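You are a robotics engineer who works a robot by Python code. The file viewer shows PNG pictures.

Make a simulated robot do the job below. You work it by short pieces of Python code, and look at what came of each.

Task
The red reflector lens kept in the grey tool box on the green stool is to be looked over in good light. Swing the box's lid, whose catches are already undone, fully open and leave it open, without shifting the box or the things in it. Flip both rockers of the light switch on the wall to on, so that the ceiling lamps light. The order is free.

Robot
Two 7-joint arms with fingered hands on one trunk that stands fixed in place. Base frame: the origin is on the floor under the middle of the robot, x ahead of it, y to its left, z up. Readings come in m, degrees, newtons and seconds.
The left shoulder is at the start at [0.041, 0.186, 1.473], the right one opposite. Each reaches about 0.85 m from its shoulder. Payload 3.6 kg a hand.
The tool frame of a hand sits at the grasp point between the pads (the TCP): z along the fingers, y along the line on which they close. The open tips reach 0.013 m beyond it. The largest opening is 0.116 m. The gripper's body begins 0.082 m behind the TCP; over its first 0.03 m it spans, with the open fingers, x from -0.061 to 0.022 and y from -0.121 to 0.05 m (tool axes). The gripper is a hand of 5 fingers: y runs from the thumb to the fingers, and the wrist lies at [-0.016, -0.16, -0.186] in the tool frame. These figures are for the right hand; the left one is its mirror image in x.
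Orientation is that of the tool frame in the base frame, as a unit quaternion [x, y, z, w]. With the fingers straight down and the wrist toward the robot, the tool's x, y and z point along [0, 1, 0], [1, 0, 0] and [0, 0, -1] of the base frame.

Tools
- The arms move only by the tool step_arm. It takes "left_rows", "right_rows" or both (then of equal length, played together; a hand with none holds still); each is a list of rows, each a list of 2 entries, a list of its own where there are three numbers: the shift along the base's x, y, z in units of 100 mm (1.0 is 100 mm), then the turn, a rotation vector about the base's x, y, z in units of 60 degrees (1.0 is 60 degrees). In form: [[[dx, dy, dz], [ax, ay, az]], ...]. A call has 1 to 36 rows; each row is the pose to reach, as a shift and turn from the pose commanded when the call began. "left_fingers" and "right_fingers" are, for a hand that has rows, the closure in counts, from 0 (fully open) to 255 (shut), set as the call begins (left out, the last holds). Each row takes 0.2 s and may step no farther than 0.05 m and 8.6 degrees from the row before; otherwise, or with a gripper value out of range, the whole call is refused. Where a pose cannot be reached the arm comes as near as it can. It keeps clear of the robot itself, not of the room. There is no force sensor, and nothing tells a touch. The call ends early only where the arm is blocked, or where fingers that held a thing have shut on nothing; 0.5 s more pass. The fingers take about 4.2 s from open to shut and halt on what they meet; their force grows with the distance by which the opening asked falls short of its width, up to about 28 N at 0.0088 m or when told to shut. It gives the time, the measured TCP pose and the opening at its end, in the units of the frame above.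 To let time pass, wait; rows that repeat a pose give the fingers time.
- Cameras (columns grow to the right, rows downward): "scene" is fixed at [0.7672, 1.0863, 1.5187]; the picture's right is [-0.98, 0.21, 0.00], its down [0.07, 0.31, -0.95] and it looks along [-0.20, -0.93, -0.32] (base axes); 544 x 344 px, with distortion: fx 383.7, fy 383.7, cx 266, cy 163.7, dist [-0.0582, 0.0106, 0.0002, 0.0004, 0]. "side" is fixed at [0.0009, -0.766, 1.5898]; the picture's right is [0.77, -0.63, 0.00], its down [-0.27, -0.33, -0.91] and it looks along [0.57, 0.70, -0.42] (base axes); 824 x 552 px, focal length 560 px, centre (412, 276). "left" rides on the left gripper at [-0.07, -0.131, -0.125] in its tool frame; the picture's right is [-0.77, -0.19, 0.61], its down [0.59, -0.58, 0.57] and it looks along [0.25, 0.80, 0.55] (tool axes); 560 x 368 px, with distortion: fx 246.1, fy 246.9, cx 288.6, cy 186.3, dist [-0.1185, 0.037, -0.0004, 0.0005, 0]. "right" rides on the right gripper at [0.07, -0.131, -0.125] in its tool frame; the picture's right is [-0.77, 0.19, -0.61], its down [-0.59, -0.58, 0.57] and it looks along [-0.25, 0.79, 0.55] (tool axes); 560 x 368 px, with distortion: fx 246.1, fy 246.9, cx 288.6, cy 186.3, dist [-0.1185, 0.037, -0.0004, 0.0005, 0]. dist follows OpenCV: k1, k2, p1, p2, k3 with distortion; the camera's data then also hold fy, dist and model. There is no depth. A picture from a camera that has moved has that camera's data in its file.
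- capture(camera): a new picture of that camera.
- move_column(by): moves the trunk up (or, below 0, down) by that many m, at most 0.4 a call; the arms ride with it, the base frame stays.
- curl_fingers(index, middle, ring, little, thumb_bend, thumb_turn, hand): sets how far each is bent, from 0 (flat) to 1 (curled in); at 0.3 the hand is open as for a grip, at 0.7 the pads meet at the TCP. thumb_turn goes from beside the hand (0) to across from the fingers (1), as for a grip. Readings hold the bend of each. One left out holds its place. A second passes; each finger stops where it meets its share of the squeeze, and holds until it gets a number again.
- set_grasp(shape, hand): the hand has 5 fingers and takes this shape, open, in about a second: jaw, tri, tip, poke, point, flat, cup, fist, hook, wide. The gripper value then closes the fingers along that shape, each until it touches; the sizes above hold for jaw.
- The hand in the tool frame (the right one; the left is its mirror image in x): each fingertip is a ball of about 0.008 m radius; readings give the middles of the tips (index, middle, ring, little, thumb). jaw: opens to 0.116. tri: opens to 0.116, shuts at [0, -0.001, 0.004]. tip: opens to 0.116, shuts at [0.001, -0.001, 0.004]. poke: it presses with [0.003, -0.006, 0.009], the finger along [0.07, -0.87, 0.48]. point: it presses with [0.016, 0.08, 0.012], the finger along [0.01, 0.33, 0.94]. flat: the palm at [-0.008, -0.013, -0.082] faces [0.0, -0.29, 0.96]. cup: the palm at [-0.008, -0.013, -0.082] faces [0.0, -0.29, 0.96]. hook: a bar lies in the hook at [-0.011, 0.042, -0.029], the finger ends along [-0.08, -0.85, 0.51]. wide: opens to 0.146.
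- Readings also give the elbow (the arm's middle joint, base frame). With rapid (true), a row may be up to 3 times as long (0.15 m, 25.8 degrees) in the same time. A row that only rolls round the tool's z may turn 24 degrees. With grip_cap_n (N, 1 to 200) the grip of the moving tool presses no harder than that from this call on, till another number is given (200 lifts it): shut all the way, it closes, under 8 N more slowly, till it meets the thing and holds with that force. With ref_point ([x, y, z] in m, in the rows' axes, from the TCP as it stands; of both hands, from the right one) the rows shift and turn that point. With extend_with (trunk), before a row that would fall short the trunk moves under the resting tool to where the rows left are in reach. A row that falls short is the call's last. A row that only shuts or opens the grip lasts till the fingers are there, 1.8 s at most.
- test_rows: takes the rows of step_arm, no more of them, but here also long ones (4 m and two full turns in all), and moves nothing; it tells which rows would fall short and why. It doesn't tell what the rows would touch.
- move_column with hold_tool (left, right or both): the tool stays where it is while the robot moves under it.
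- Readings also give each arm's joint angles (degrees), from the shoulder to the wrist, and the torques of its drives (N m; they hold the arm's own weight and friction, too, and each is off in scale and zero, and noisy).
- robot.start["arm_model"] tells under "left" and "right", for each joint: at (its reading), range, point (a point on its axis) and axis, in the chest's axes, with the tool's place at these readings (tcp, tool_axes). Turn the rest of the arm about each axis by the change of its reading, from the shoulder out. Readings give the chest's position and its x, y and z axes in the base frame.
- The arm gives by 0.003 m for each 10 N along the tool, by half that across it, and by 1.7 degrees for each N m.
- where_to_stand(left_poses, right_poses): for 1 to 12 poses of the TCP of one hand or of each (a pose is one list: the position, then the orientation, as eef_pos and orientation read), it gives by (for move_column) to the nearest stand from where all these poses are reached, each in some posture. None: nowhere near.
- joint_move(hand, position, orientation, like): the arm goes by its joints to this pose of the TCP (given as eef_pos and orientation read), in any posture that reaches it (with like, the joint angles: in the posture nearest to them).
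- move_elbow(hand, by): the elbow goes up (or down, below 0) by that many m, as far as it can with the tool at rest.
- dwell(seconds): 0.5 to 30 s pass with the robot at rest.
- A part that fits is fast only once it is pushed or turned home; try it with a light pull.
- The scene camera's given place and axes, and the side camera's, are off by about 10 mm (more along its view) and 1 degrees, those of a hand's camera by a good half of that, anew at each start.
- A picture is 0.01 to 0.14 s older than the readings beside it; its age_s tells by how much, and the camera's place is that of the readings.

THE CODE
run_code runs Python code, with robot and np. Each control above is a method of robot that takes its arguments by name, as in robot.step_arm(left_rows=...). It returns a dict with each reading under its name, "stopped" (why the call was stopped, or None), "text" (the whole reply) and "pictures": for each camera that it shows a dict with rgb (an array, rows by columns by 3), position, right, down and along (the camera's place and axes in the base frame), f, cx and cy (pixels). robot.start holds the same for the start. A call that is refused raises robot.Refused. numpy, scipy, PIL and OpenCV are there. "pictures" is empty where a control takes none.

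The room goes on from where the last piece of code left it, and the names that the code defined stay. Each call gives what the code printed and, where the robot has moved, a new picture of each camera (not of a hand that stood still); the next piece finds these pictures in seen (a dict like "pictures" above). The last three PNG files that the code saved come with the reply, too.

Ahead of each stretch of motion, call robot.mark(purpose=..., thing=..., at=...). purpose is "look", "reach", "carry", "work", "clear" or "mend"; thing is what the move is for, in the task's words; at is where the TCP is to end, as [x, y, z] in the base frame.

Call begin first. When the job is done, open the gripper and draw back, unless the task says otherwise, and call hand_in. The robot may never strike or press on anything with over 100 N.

Request:
begin()

```text
The code runs in /workdir/runs/start0.
t: 0.0
left_eef_pos: [0.4962, 0.068, 1.4485]
left_orientation: [0.707, 0.707, 0.001, -0.001]
left_finger_gap: 0.116
left_shape: jaw
left_bend: [0.3, 0.3, 0.3, 0.3, 0.3, 0.98]
left_fingertips: [[-0.009, 0.066, 0.0045], [0.0099, 0.0664, 0.0055], [0.028, 0.0656, -0.0007], [0.044, 0.0662, -0.0195], [0.0003, -0.0671, 0.0036]]
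left_joint angles: [91.7, 58.1, -52.7, 120.0, 65.4, -97.3, 76.8]
left_joint torques: [13.08, 5.01, 8.97, -0.99, -1.45, 0.4, -0.19]
left_elbow: [0.2904, 0.3583, 1.5514]
right_eef_pos: [0.5208, -0.3228, 1.4282]
right_orientation: [0.707, 0.707, 0.0, 0.0]
right_finger_gap: 0.116
right_shape: jaw
right_bend: [0.3, 0.3, 0.3, 0.3, 0.3, 0.98]
right_fingertips: [[0.0088, 0.0663, 0.0042], [-0.0106, 0.0666, 0.0046], [-0.0282, 0.0659, 0.0004], [-0.044, 0.0656, -0.0207], [0.0003, -0.0668, 0.004]]
right_joint angles: [52.5, 89.9, -24.5, 111.0, -103.7, 72.3, -141.9]
right_joint torques: [13.58, 12.38, 4.76, -1.29, -0.79, -1.1, 0.02]
right_elbow: [0.1367, -0.4831, 1.5067]
trunk travel left (down, up): [-0.645, 0.117]
chest position: [0.0019, -0.0001, 1.4543]
chest axes: [[1.0, 0.0, -0.0037], [0.0, 1.0, 0.0002], [0.0037, -0.0002, 1.0]]
at 0 s; pictures: scene, right, left, side
```

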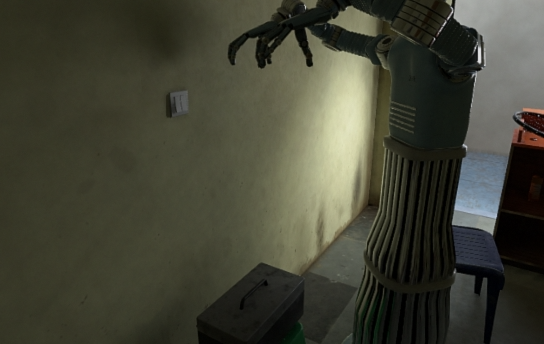

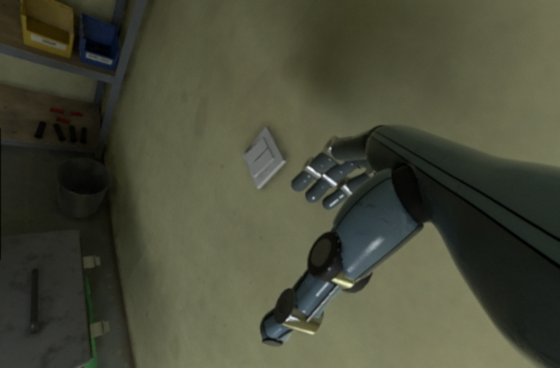

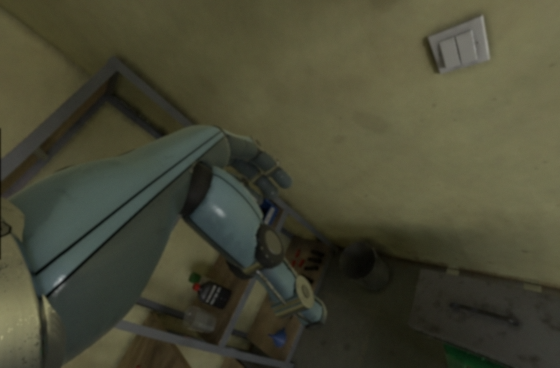

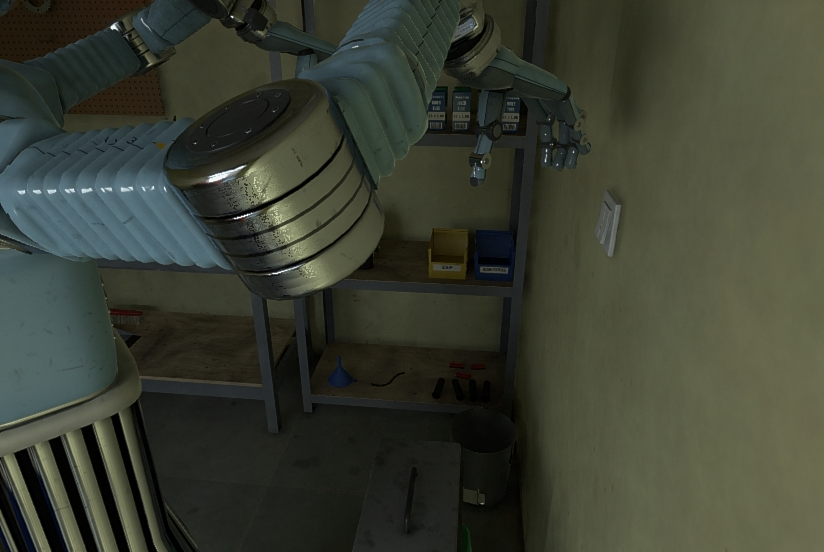

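```python
import numpy as np, cv2, json
from PIL import Image
S=robot.start
for k,v in S.items():
    if k not in('pictures','text'): print(k,v)
for c,p in S['pictures'].items():
    print(c,{k:(v if k!='rgb' else v.shape) for k,v in p.items()})
def save(p,name,box=None,s=3,g=0.6):
    im=p['rgb'].astype(np.float32)/255
    if box: im=im[box[1]:box[3],box[0]:box[2]]
    im=cv2.resize(im,None,fx=s,fy=s,interpolation=cv2.INTER_CUBIC).clip(0,1)**g
    Image.fromarray((im*255).astype(np.uint8)).save(name)
P0=S['pictures']
save(P0['scene'],'a.png',s=3)
save(P0['right'],'b.png',s=3)
save(P0['left'],'c.png',s=3)
```

```text
stopped None
t 0.0
left_eef_pos [0.4962, 0.068, 1.4485]
left_orientation [0.707, 0.707, 0.001, -0.001]
left_finger_gap 0.116
left_shape jaw
left_bend [0.3, 0.3, 0.3, 0.3, 0.3, 0.98]
left_fingertips [[-0.009, 0.066, 0.0045], [0.0099, 0.0664, 0.0055], [0.028, 0.0656, -0.0007], [0.044, 0.0662, -0.0195], [0.0003, -0.0671, 0.0036]]
left_joint angles [91.7, 58.1, -52.7, 120.0, 65.4, -97.3, 76.8]
left_joint torques [13.08, 5.01, 8.97, -0.99, -1.45, 0.4, -0.19]
left_elbow [0.2904, 0.3583, 1.5514]
right_eef_pos [0.5208, -0.3228, 1.4282]
right_orientation [0.707, 0.707, 0.0, 0.0]
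right_finger_gap 0.116
right_shape jaw
right_bend [0.3, 0.3, 0.3, 0.3, 0.3, 0.98]
right_fingertips [[0.0088, 0.0663, 0.0042], [-0.0106, 0.0666, 0.0046], [-0.0282, 0.0659, 0.0004], [-0.044, 0.0656, -0.0207], [0.0003, -0.0668, 0.004]]
right_joint angles [52.5, 89.9, -24.5, 111.0, -103.7, 72.3, -141.9]
right_joint torques [13.58, 12.38, 4.76, -1.29, -0.79, -1.1, 0.02]
right_elbow [0.1367, -0.4831, 1.5067]
trunk travel left (down, up) [-0.645, 0.117]
chest position [0.0019, -0.0001, 1.4543]
chest axes [[1.0, 0.0, -0.0037], [0.0, 1.0, 0.0002], [0.0037, -0.0002, 1.0]]
arm_model {'left': {'at': [91.71, 58.06, -52.74, 120.04, 65.35, -97.27, 76.84], 'range': [[-66.0, 170.0], [-23.0, 147.0], [-147.0, 147.0], [2.0, 144.0], [-164.0, 164.0], [-115.0, 115.0], [-172.0, 172.0]], 'point': [[0.0196, 0.1248, 0.0001], [0.0397, 0.1868, 0.0199], [0.1105, 0.2447, 0.04], [0.2902, 0.3576, 0.0991], [0.3218, 0.2731, 0.1338], [0.3329, 0.0839, 0.1831], [0.3739, 0.084, 0.1465]], 'axis': [[0.0001, -0.9554, -0.2953], [-0.0301, -0.2952, 0.955], [-0.7558, -0.6185, -0.215], [0.4199, -0.2059, -0.8839], [-0.0565, 0.9661, -0.2519], [-0.6482, -0.2274, -0.7268], [-0.7462, -0.001, 0.6658]], 'slides': [False, False, False, False, False, False, False], 'tcp': [0.4938, 0.068, -0.0025], 'tool_axes': [[-0.0005, 1.0, 0.0008], [1.0, 0.0005, 0.0045], [0.0045, 0.0008, -1.0]]}, 'right': {'at': [52.54, 89.9, -24.51, 110.96, -103.68, 72.29, -141.91], 'range': [[-66.0, 170.0], [-23.0, 147.0], [-147.0, 147.0], [2.0, 144.0], [-164.0, 164.0], [-115.0, 115.0], [-172.0, 172.0]], 'point': [[0.0196, -0.1243, 0.0001], [0.0356, -0.19, 0.0077], [0.0577, -0.2804, 0.018], [0.1345, -0.4837, 0.0543], [0.2168, -0.4531, 0.0945], [0.359, -0.3379, 0.1643], [0.4, -0.3378, 0.1277]], 'axis': [[-0.0001, -0.9553, 0.2957], [-0.608, -0.2347, -0.7585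], [0.2359, -0.9656, 0.1097], [-0.4376, -0.0047, 0.8992], [0.7259, 0.5882, 0.3564], [-0.412, 0.7868, -0.4595], [0.7454, 0.0011, -0.6666]], 'slides': [False, False, False, False, False, False, False], 'tcp': [0.5197, -0.3214, -0.0215], 'tool_axes': [[-0.001, 1.0, 0.0005], [1.0, 0.001, 0.0034], [0.0034, 0.0005, -1.0]]}}
scene {'position': array([0.7672, 1.0863, 1.5187]), 'right': array([-0.9773,  0.2118,  0.    ]), 'down': array([ 0.0675,  0.3116, -0.9478]), 'along': array([-0.2007, -0.9263, -0.3189]), 'f': 383.7, 'cx': 266.0, 'cy': 163.7, 'fy': 383.7, 'dist': array([-0.0582,  0.0106,  0.0002,  0.0004,  0.    ]), 'model': 'radial', 'age_s': 0.031, 'rgb': (344, 544, 3)}
right {'position': array([ 0.3902, -0.2531,  1.5562]), 'right': array([ 0.1881, -0.7694,  0.6104]), 'down': array([-0.5759, -0.5898, -0.5661]), 'along': array([ 0.7957, -0.245 , -0.554 ]), 'f': 246.1, 'cx': 288.6, 'cy': 186.3, 'fy': 246.9, 'dist': array([-0.1185,  0.037 , -0.0004,  0.0005,  0.    ]), 'model': 'radial', 'age_s': 0.042, 'rgb': (368, 560, 3)}
left {'position': array([ 0.3624, -0.0023,  1.5733]), 'right': array([-0.1863, -0.7683, -0.6124]), 'down': array([-0.5764,  0.5902, -0.5652]), 'along': array([ 0.7956,  0.2478, -0.5528]), 'f': 246.1, 'cx': 288.6, 'cy': 186.3, 'fy': 246.9, 'dist': array([-0.1185,  0.037 , -0.0004,  0.0005,  0.    ]), 'model': 'radial', 'age_s': 0.039, 'rgb': (368, 560, 3)}
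side {'position': array([ 9.0000e-04, -7.6600e-01,  1.5898e+00]), 'right': array([ 0.7744, -0.6327,  0.    ]), 'down': array([-0.2688, -0.329 , -0.9053]), 'along': array([ 0.5727,  0.7011, -0.4249]), 'f': 560.2, 'cx': 412.0, 'cy': 276.0, 'age_s': 0.035, 'rgb': (552, 824, 3)}
at 0 s; pictures: a.png, b.png, c.png
```

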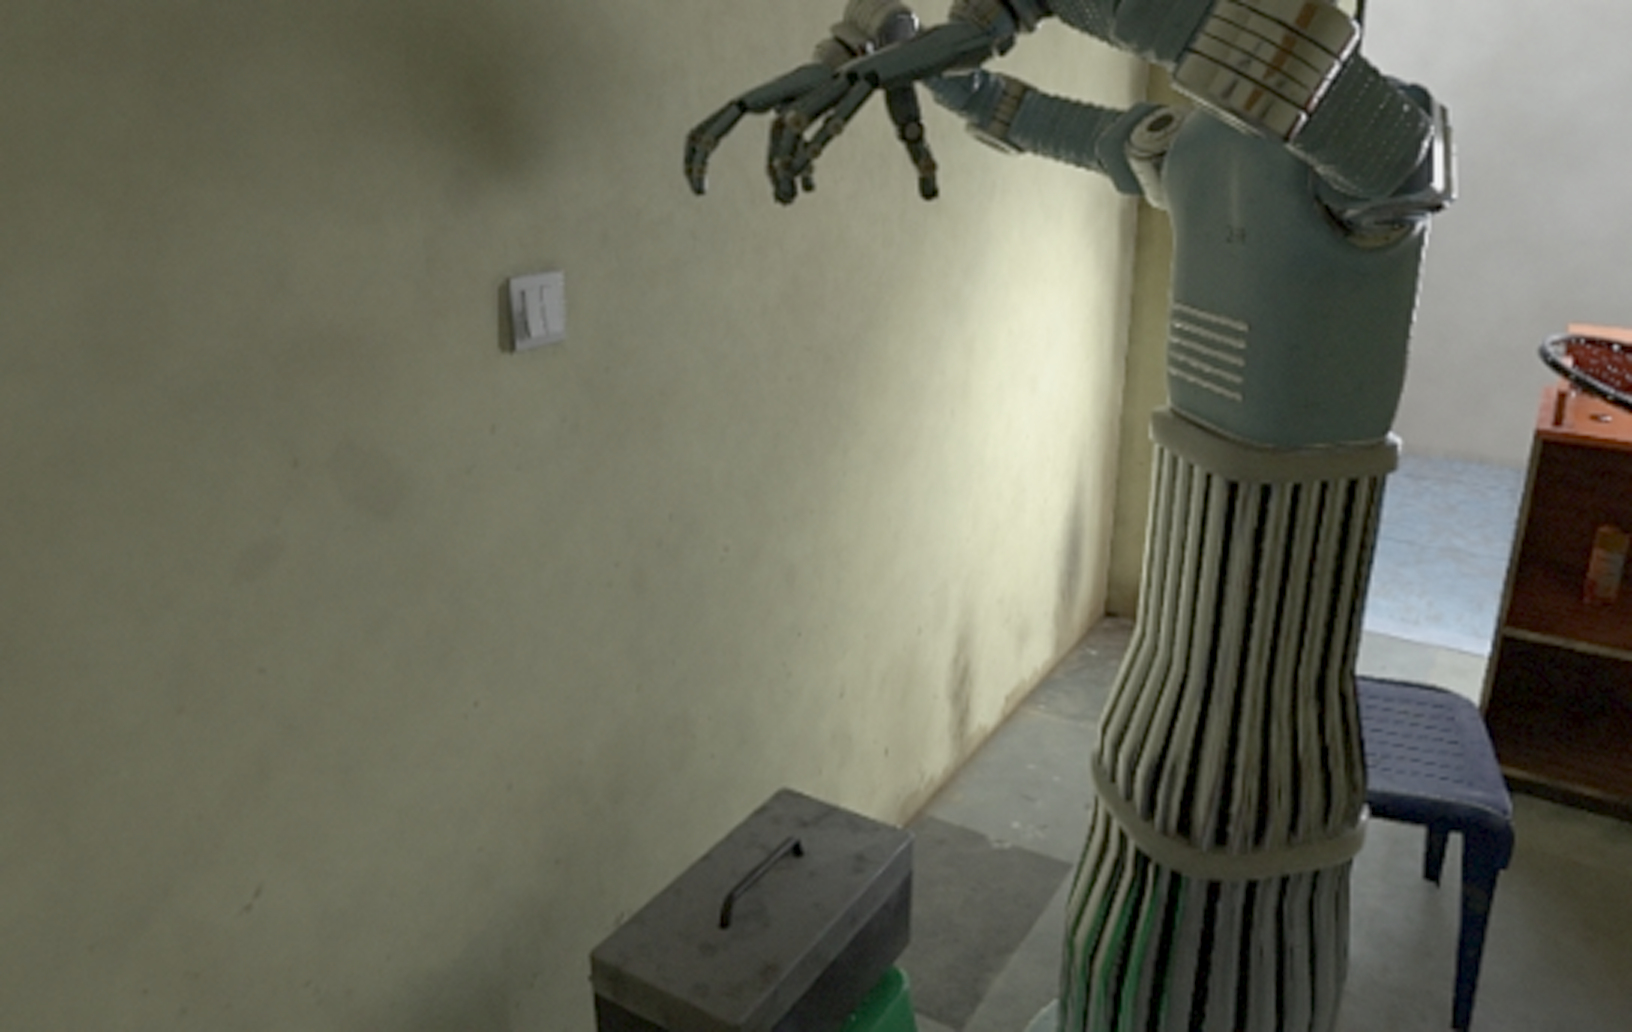

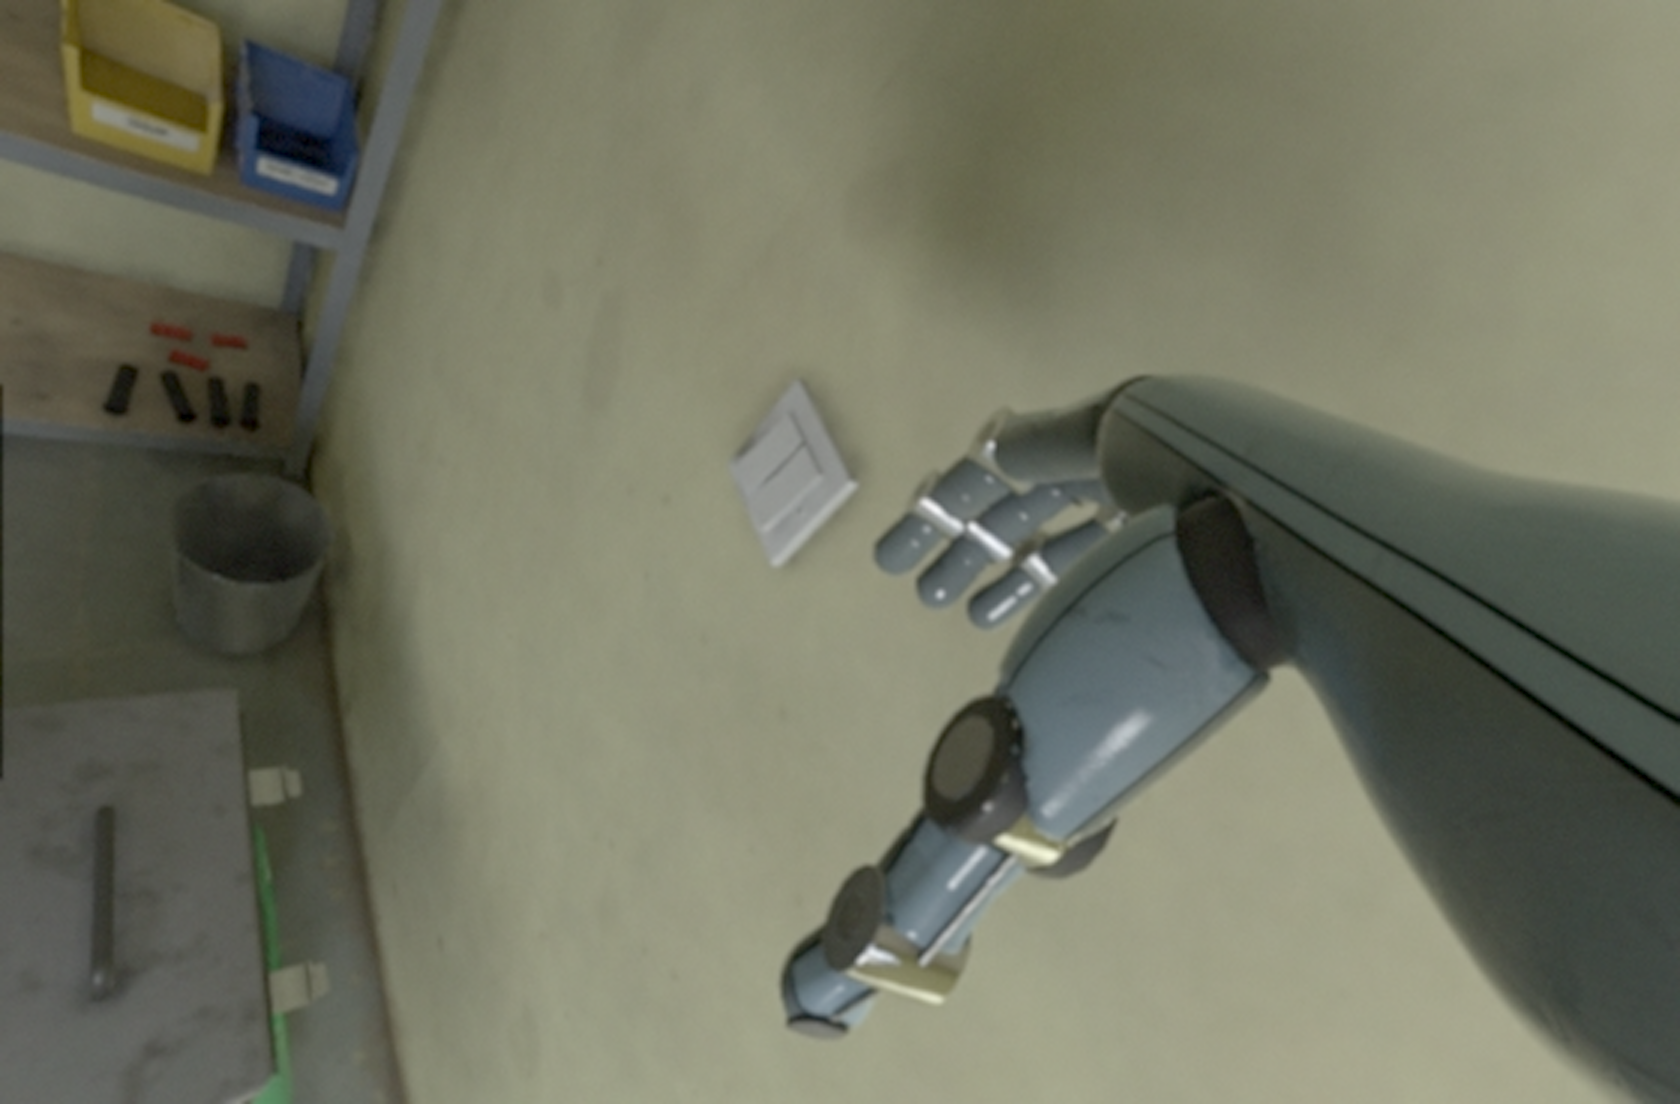

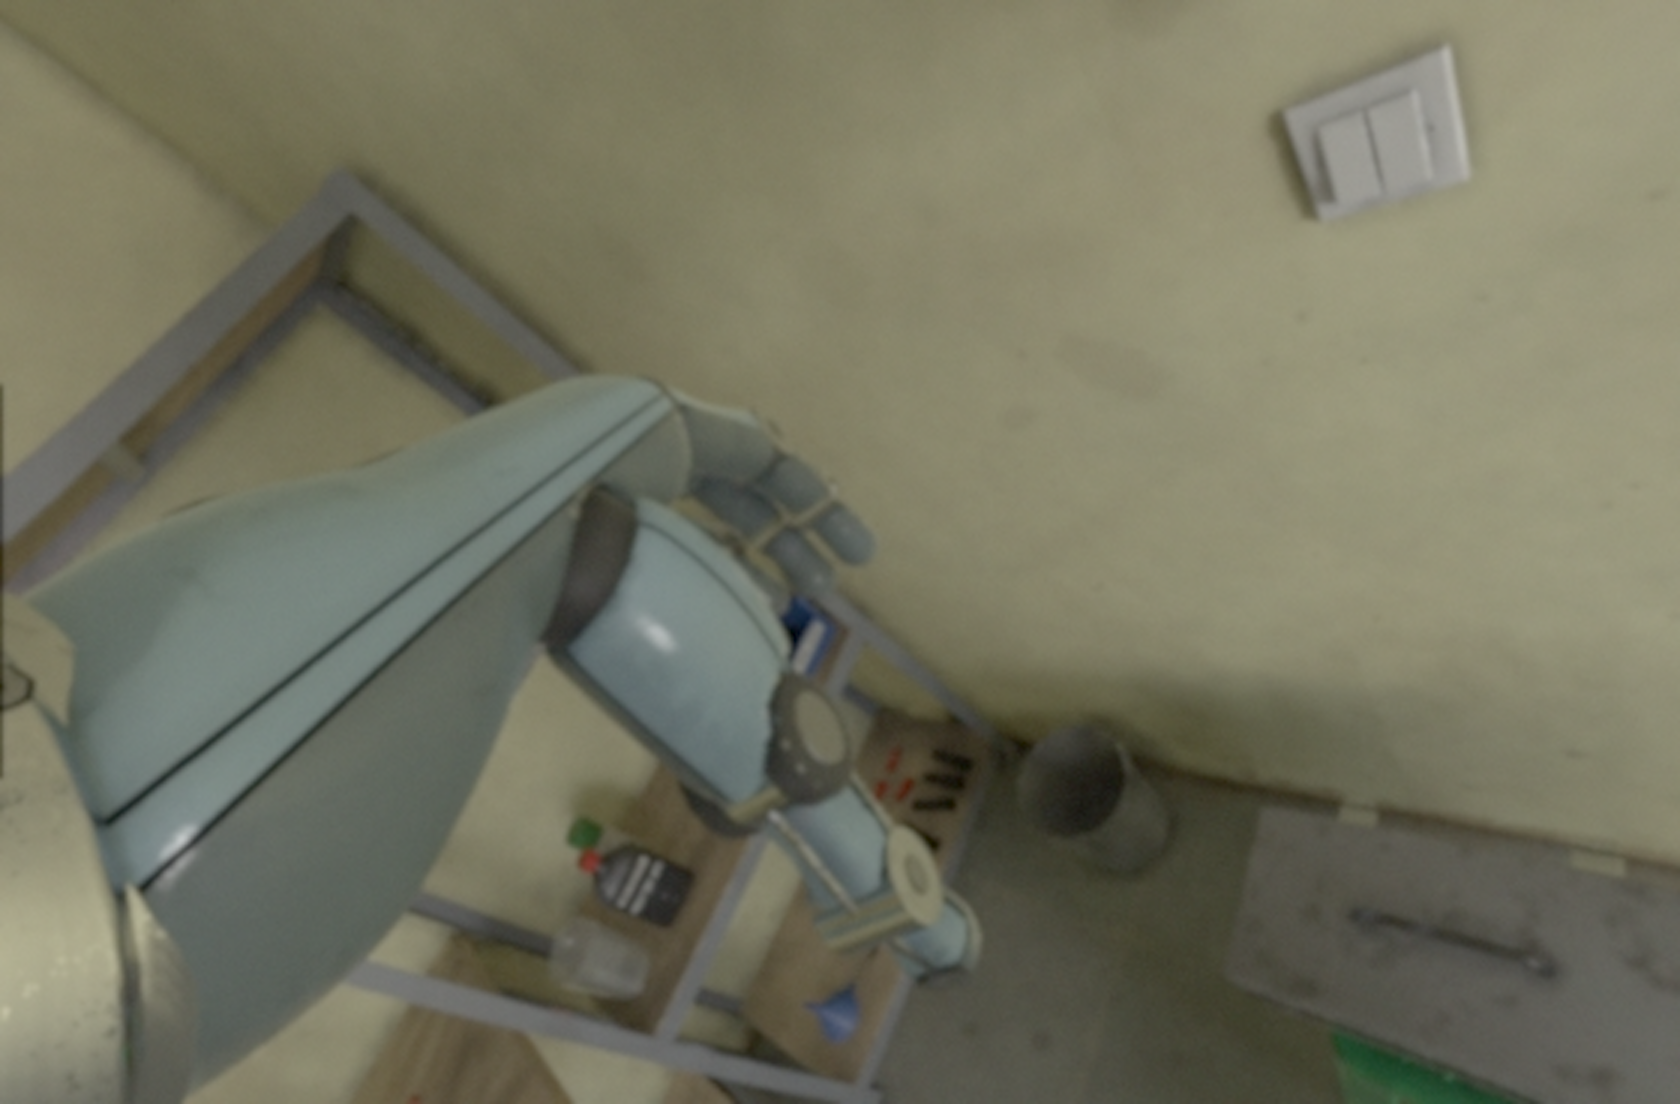

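```python
def cap(c,n=6):
    ps=[robot.capture(camera=c)['pictures'][c] for i in range(n)]
    p=dict(ps[-1]); p['rgb']=np.mean([q['rgb'].astype(np.float32) for q in ps],0)
    return p
A={c:cap(c) for c in ['scene','side','left','right']}
def crop(p,box,s,g=0.6,grid=10,norm=True,pts=None):
    im=p['rgb'].astype(np.float32)/255
    x0,y0,x1,y1=box
    im=im[y0:y1,x0:x1]
    im=cv2.resize(im,None,fx=s,fy=s,interpolation=cv2.INTER_CUBIC).clip(0,1)**g
    if norm:
        lo,hi=np.percentile(im,0.2),np.percentile(im,99.9); im=((im-lo)/(hi-lo)).clip(0,1)
    im=np.ascontiguousarray((im*255).astype(np.uint8))
    if grid:
        for x in range(-(-x0//grid)*grid,x1,grid):
            X=int((x-x0+.5)*s); cv2.line(im,(X,0),(X,8),(255,255,0),1); cv2.putText(im,str(x),(X-10,20),0,0.35,(255,255,0),1)
        for y in range(-(-y0//grid)*grid,y1,grid):
            Y=int((y-y0+.5)*s); cv2.line(im,(0,Y),(8,Y),(255,255,0),1); cv2.putText(im,str(y),(10,Y+4),0,0.35,(255,255,0),1)
    if pts is not None:
        for u,v in pts:
            cv2.circle(im,(int((u-x0+.5)*s),int((v-y0+.5)*s)),2,(255,0,0),-1)
    return im
def hcat(ims):
    h=max(i.shape[0] for i in ims)
    return np.hstack([np.pad(i,((0,h-i.shape[0]),(0,0),(0,0))) for i in ims])
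def sv(im,n): Image.fromarray(im).save(n)
sv(hcat([crop(A['scene'],(155,80,205,130),16),crop(A['side'],(570,183,650,263),10)]),'a.png')
sv(hcat([crop(A['left'],(420,5,500,85),10),crop(A['right'],(225,118,305,198),10)]),'b.png')
sv(crop(A['side'],(330,400,540,552),7),'c.png')
```

```text
at 0 s; pictures: a.png, b.png, c.png
```

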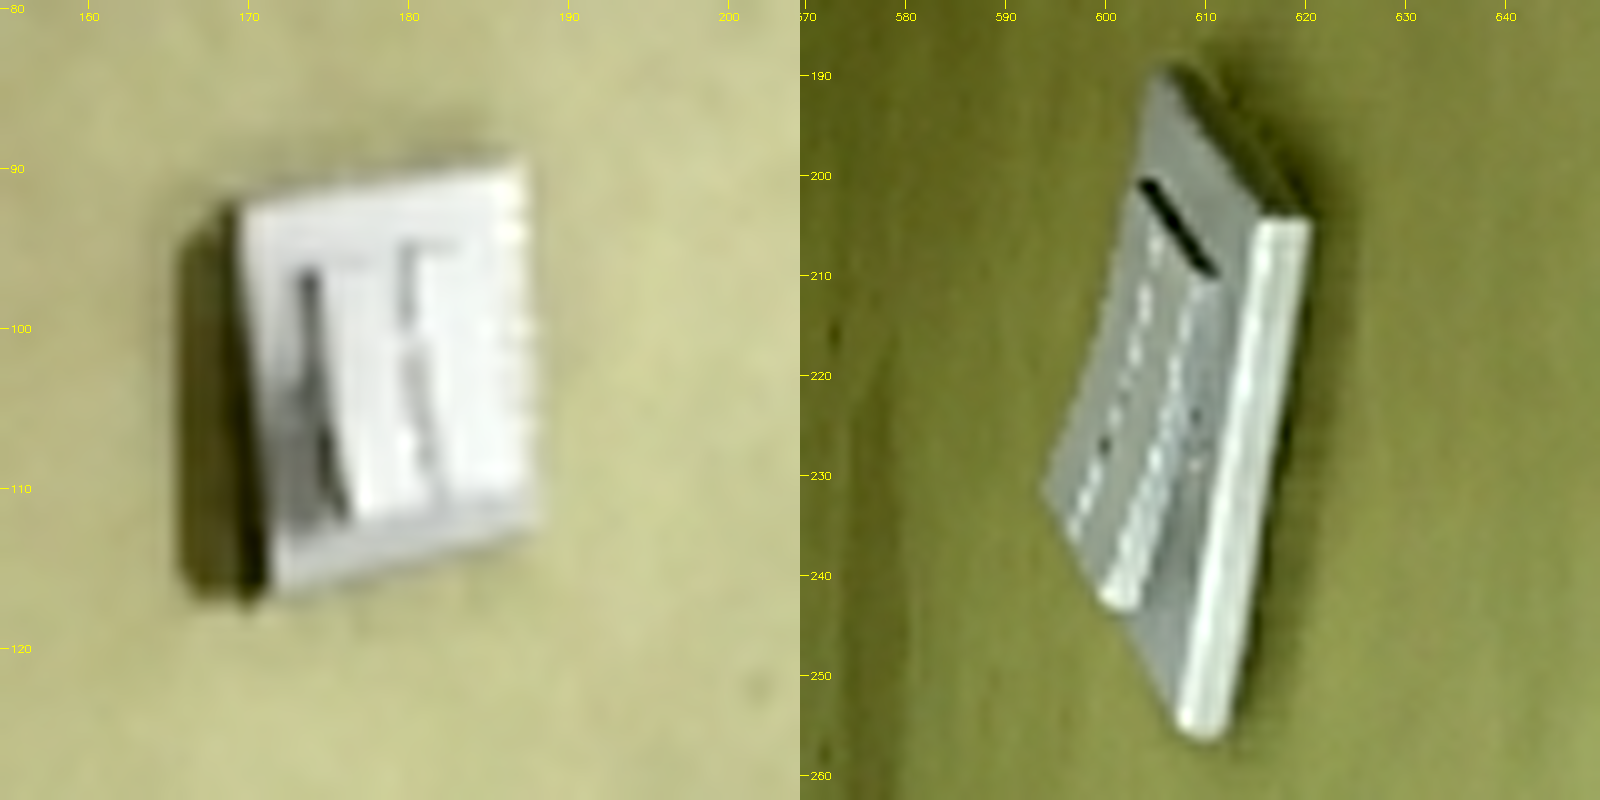

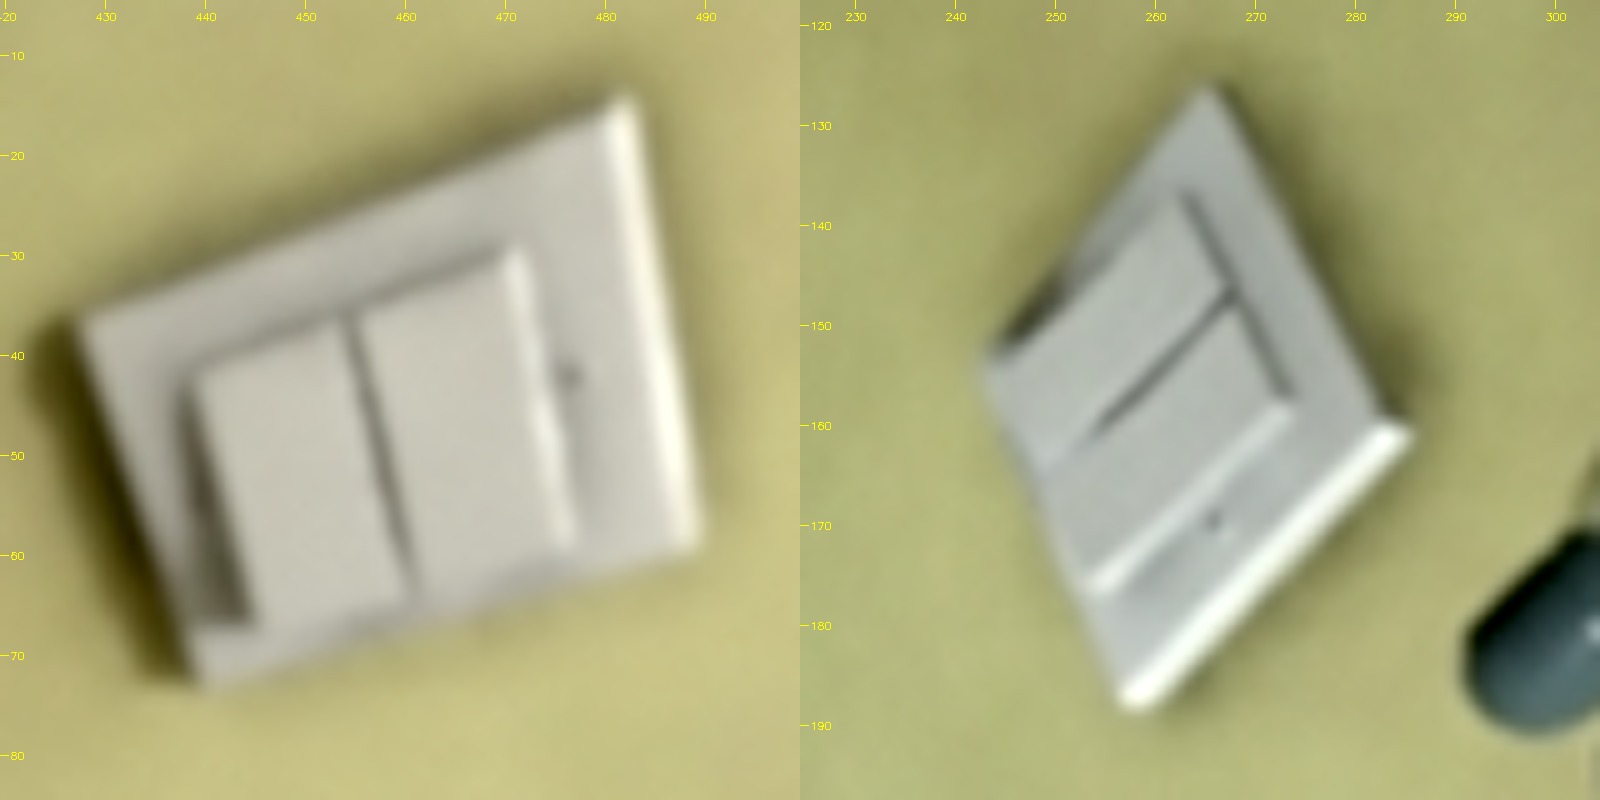

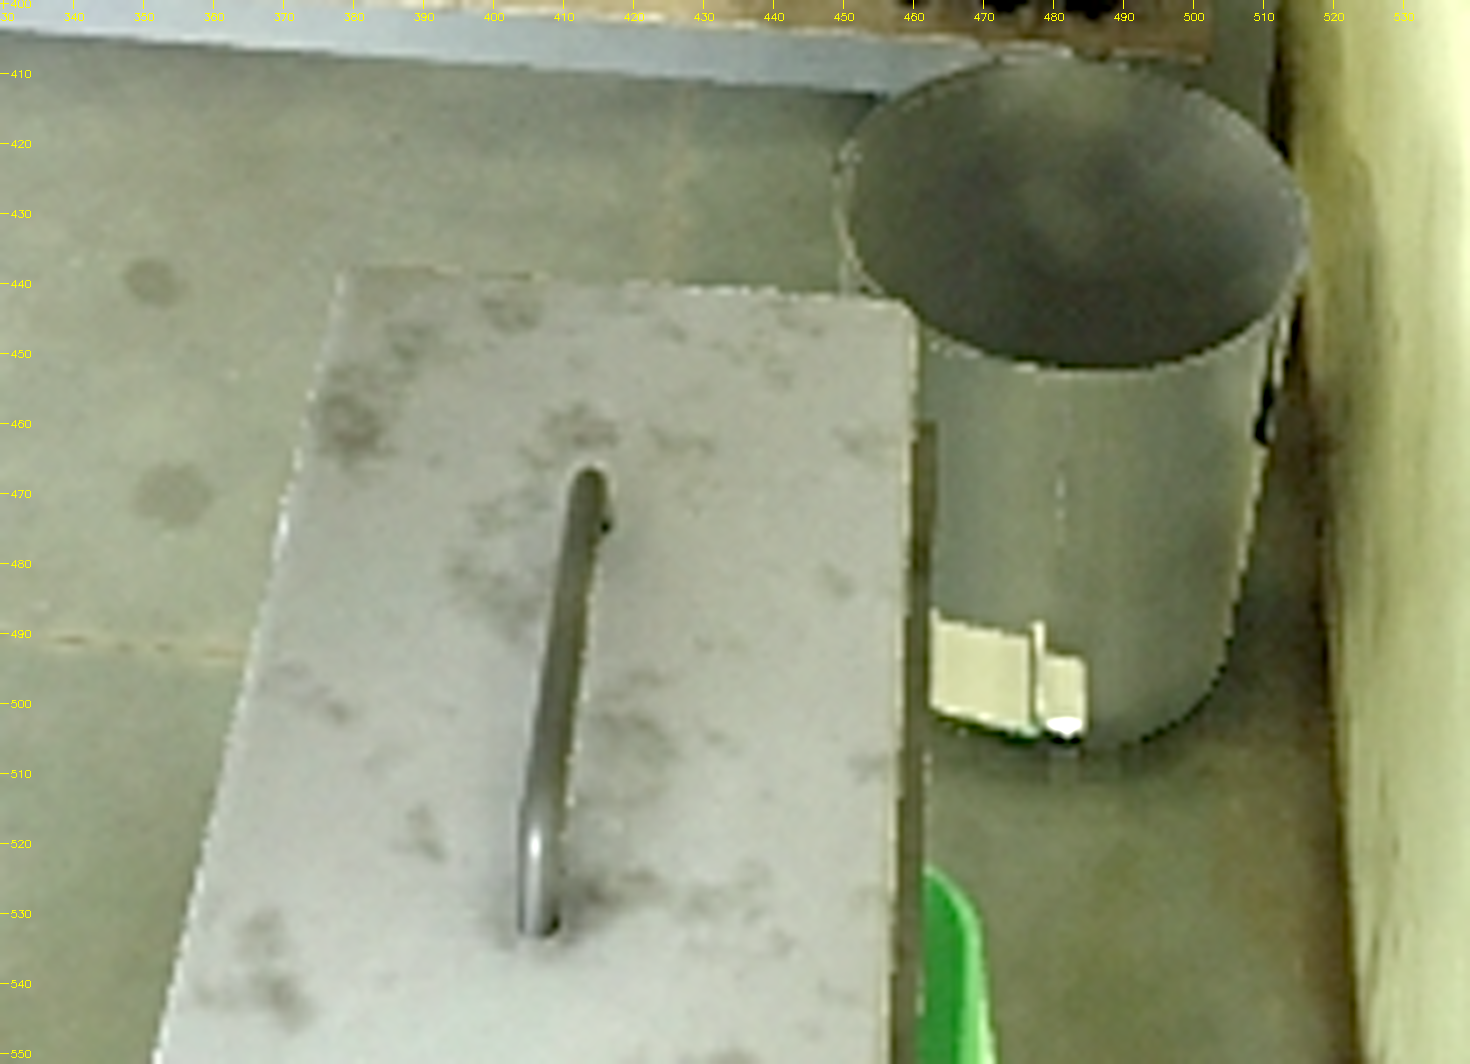

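```python
sv(crop(A['scene'],(185,250,320,344),11),'a.png')
sv(crop(A['left'],(400,255,560,368),10),'b.png')
sv(crop(A['right'],(0,220,130,368),8),'c.png')
```

```text
at 0 s; pictures: a.png, b.png, c.png
```

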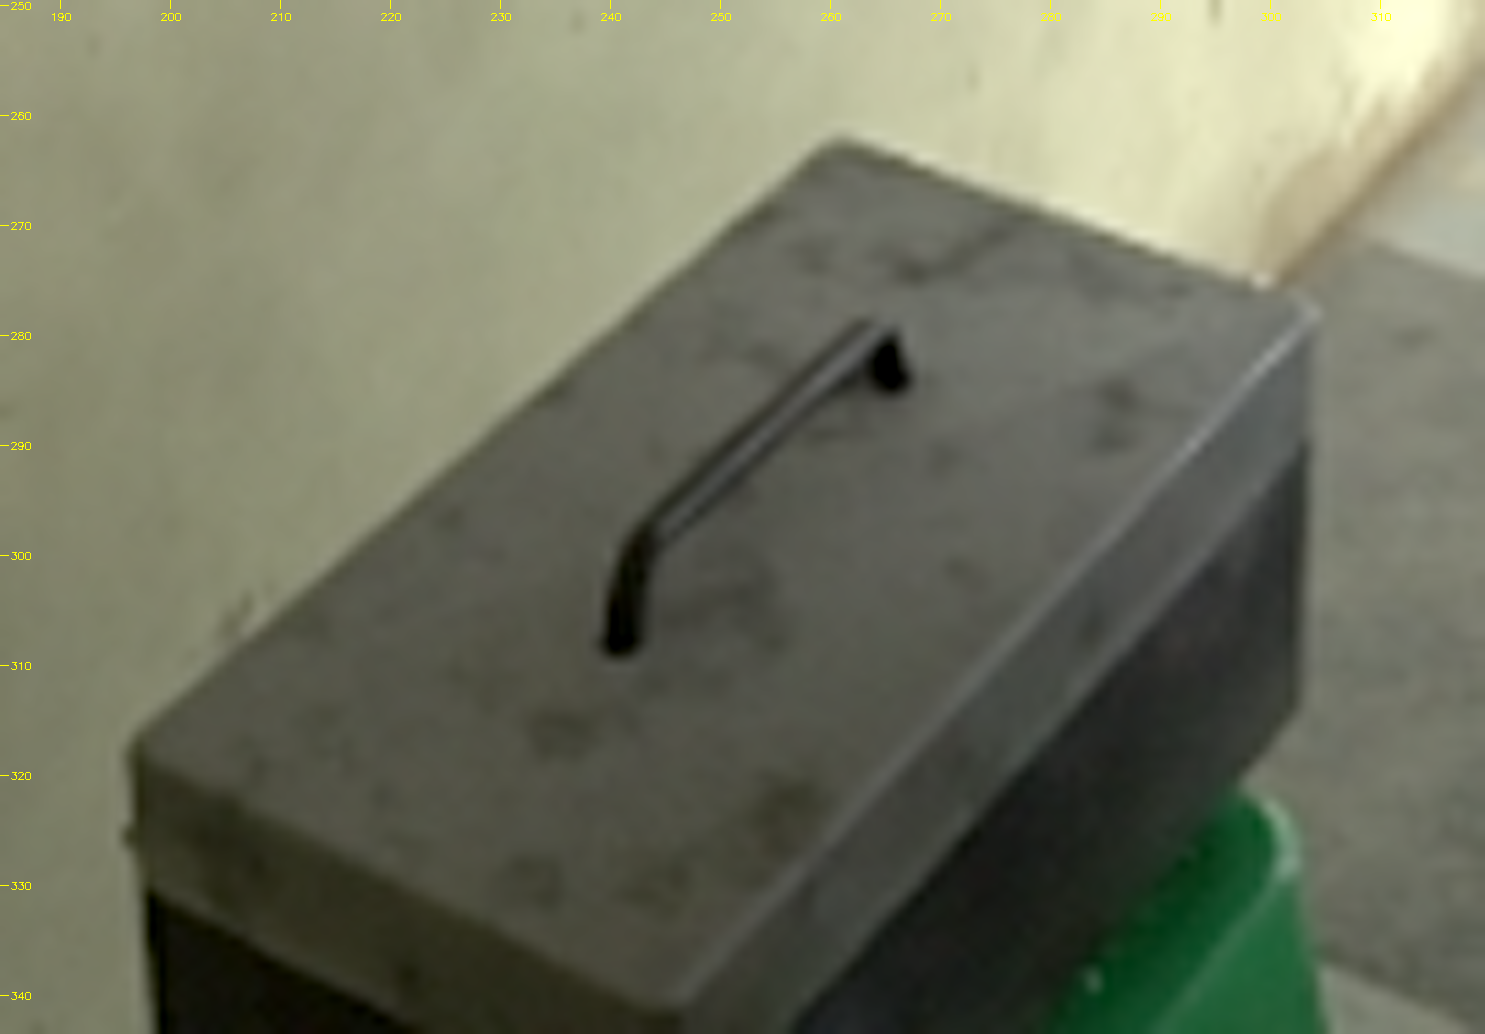

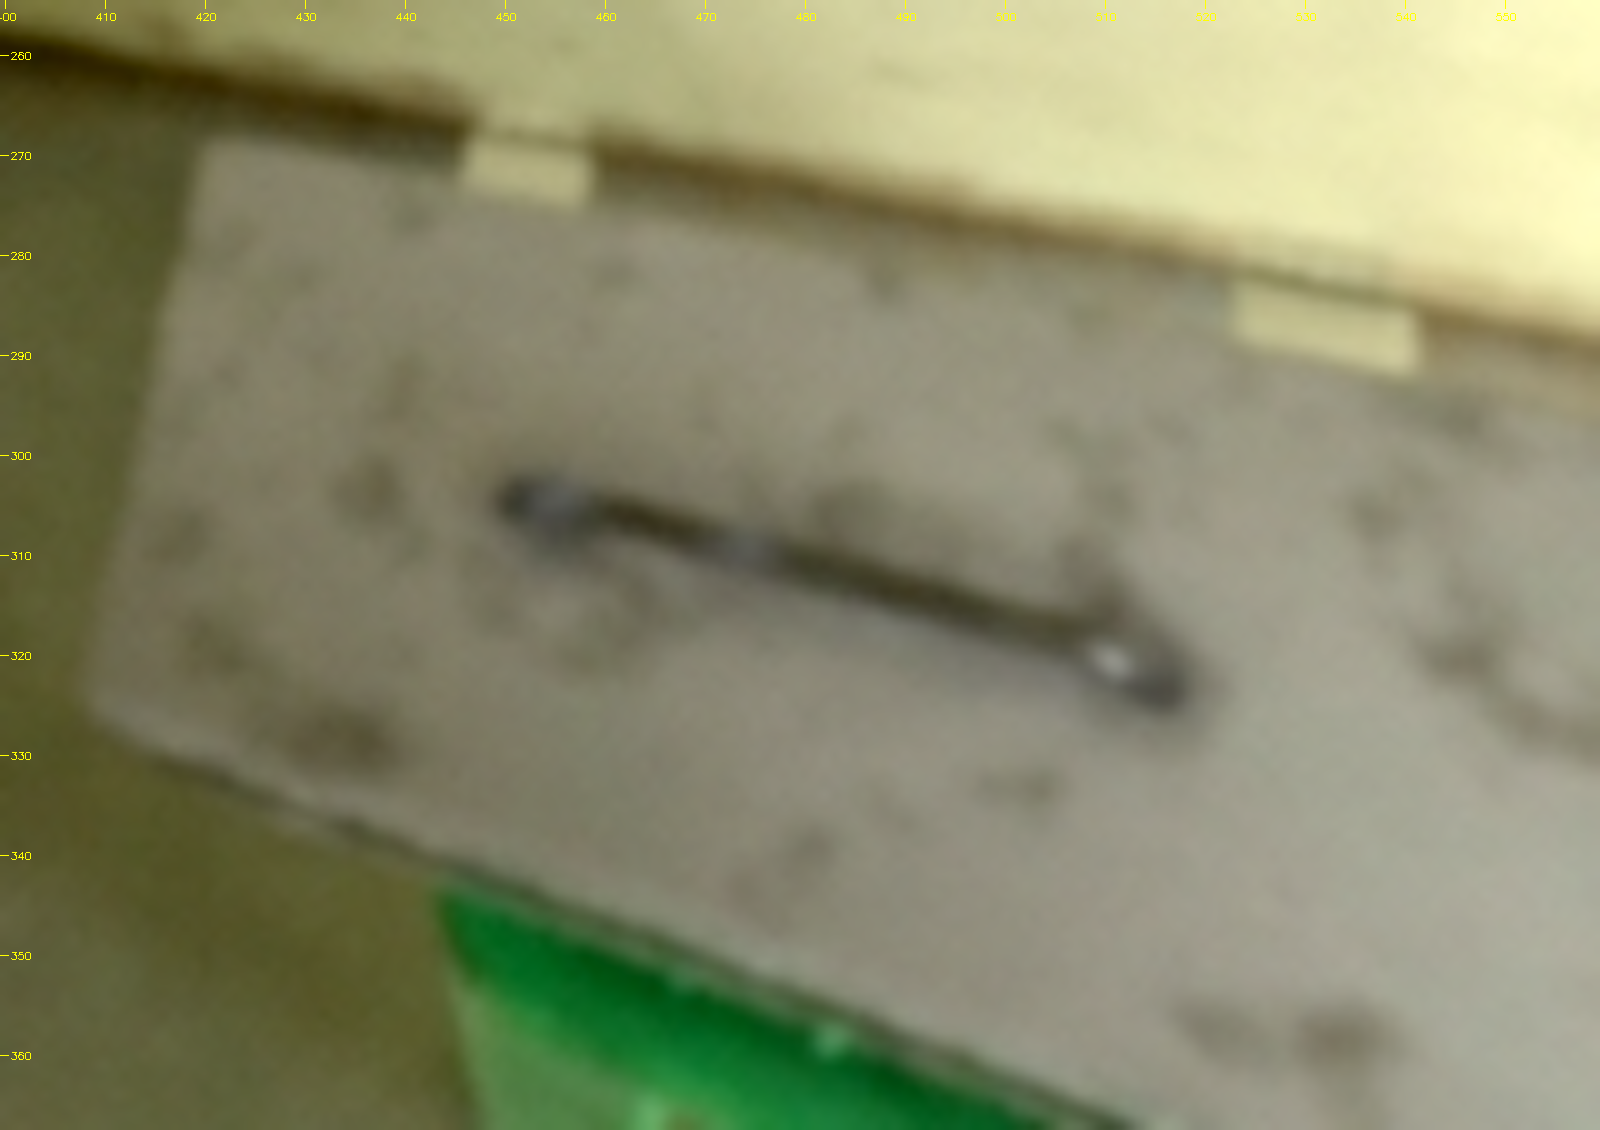

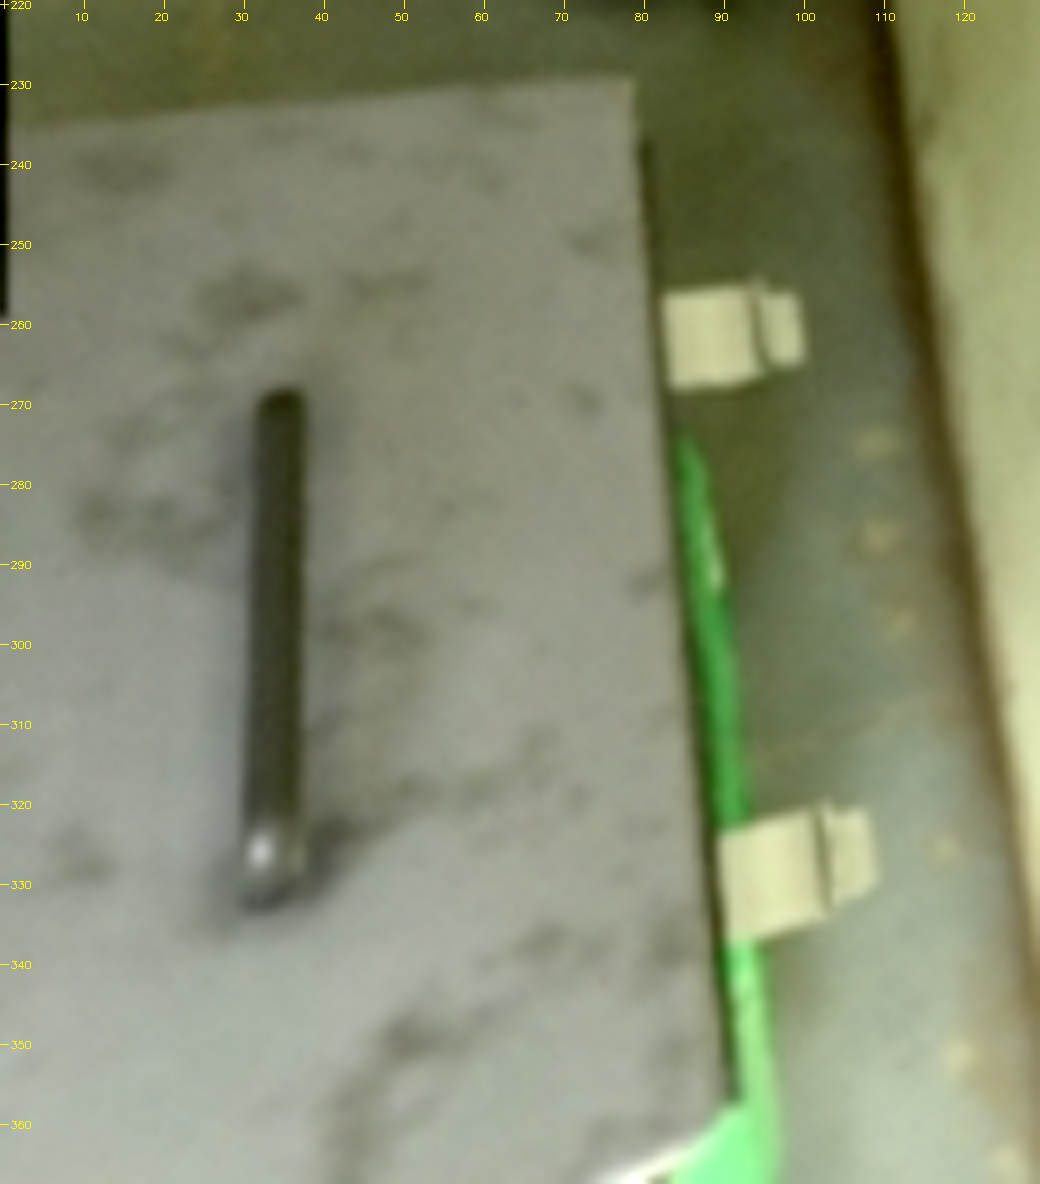

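```python
from scipy.spatial.transform import Rotation as Rot, Slerp
from scipy.optimize import least_squares
np.set_printoptions(precision=4,suppress=True,linewidth=160)
CAL={c:np.zeros(6) for c in A}
def campose(p,cal=None):
    R=np.array([p['right'],p['down'],p['along']],float).T
    U,_,V=np.linalg.svd(R); R=U@V
    t=np.array(p['position'],float)
    if cal is not None:
        t=t+R@cal[:3]; R=R@Rot.from_rotvec(cal[3:]).as_matrix()
    return R,t
def KD(p):
    return np.array([[p['f'],0,p['cx']],[0,p.get('fy',p['f']),p['cy']],[0,0,1.]]),np.array(p.get('dist',np.zeros(5)),float)
def proj(p,X,cal=None):
    R,t=campose(p,cal); X=np.atleast_2d(X); c=(X-t)@R
    K,D=KD(p); x=c[:,0]/c[:,2]; y=c[:,1]/c[:,2]; r=x*x+y*y
    k=1+D[0]*r+D[1]*r*r+D[4]*r**3
    xd=x*k+2*D[2]*x*y+D[3]*(r+2*x*x); yd=y*k+D[2]*(r+2*y*y)+2*D[3]*x*y
    return np.c_[K[0,0]*xd+K[0,2],K[1,1]*yd+K[1,2]]
def ray(p,uv,cal=None):
    R,t=campose(p,cal);K,D=KD(p)
    n=cv2.undistortPointsIter(np.array([[uv]],float),K,D,None,None,(3,100,1e-9))[0,0]
    d=R@np.r_[n,1]; return t,d/np.linalg.norm(d)
def tri(rays):
    M=np.zeros((3,3));b=np.zeros(3)
    for t,d in rays:
        Q=np.eye(3)-np.outer(d,d);M+=Q;b+=Q@t
    X=np.linalg.solve(M,b)
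    return X,[np.linalg.norm(np.cross(X-t,d)) for t,d in rays]
def pose(r,h): return np.array(r[h+'_eef_pos']),Rot.from_quat(r[h+'_orientation']).as_matrix()
def tips(r,h):
    p,R=pose(r,h); return p+np.array(r[h+'_fingertips'])@R.T
T=np.vstack([tips(S,'left'),tips(S,'right')])
sv(crop(A['scene'],(220,20,330,80),14,pts=proj(A['scene'],T)),'a.png')
sv(crop(A['side'],(455,110,605,200),10,pts=proj(A['side'],T)),'b.png')
sv(hcat([crop(A['left'],(240,150,350,350),6,pts=proj(A['left'],T[:5])),crop(A['right'],(250,150,360,350),6,pts=proj(A['right'],T[5:]))]),'c.png')
print(proj(A['scene'],T),proj(A['side'],T),proj(A['left'],T[:5]),proj(A['right'],T[5:]))
```

```text
[[259.5418  64.7729]
 [260.8108  65.6599]
 [262.5104  63.683 ]
 [263.5484  56.4523]
 [308.4168  63.9678]
 [232.2465  63.2013]
 [231.472   62.9569]
 [231.0184  61.459 ]
 [230.4074  55.3162]
 [268.1276  62.4057]] [[361.1683 106.9104]
 [355.203  106.1758]
 [348.8973 101.3461]
 [343.6687  89.2379]
 [288.7206 113.6454]
 [542.165  154.9835]
 [554.4668 157.9827]
 [565.9779 157.2711]
 [578.6907 142.2458]
 [473.465  173.0114]] [[283.4698 180.3741]
 [269.8637 191.7644]
 [252.7969 199.1797]
 [228.3247 197.8483]
 [308.7632 314.2507]] [[291.8136 183.6555]
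 [306.2422 195.0563]
 [321.7031 203.2209]
 [347.7306 201.2294]
 [263.0692 319.7019]]
at 0 s; pictures: a.png, b.png, c.png
```

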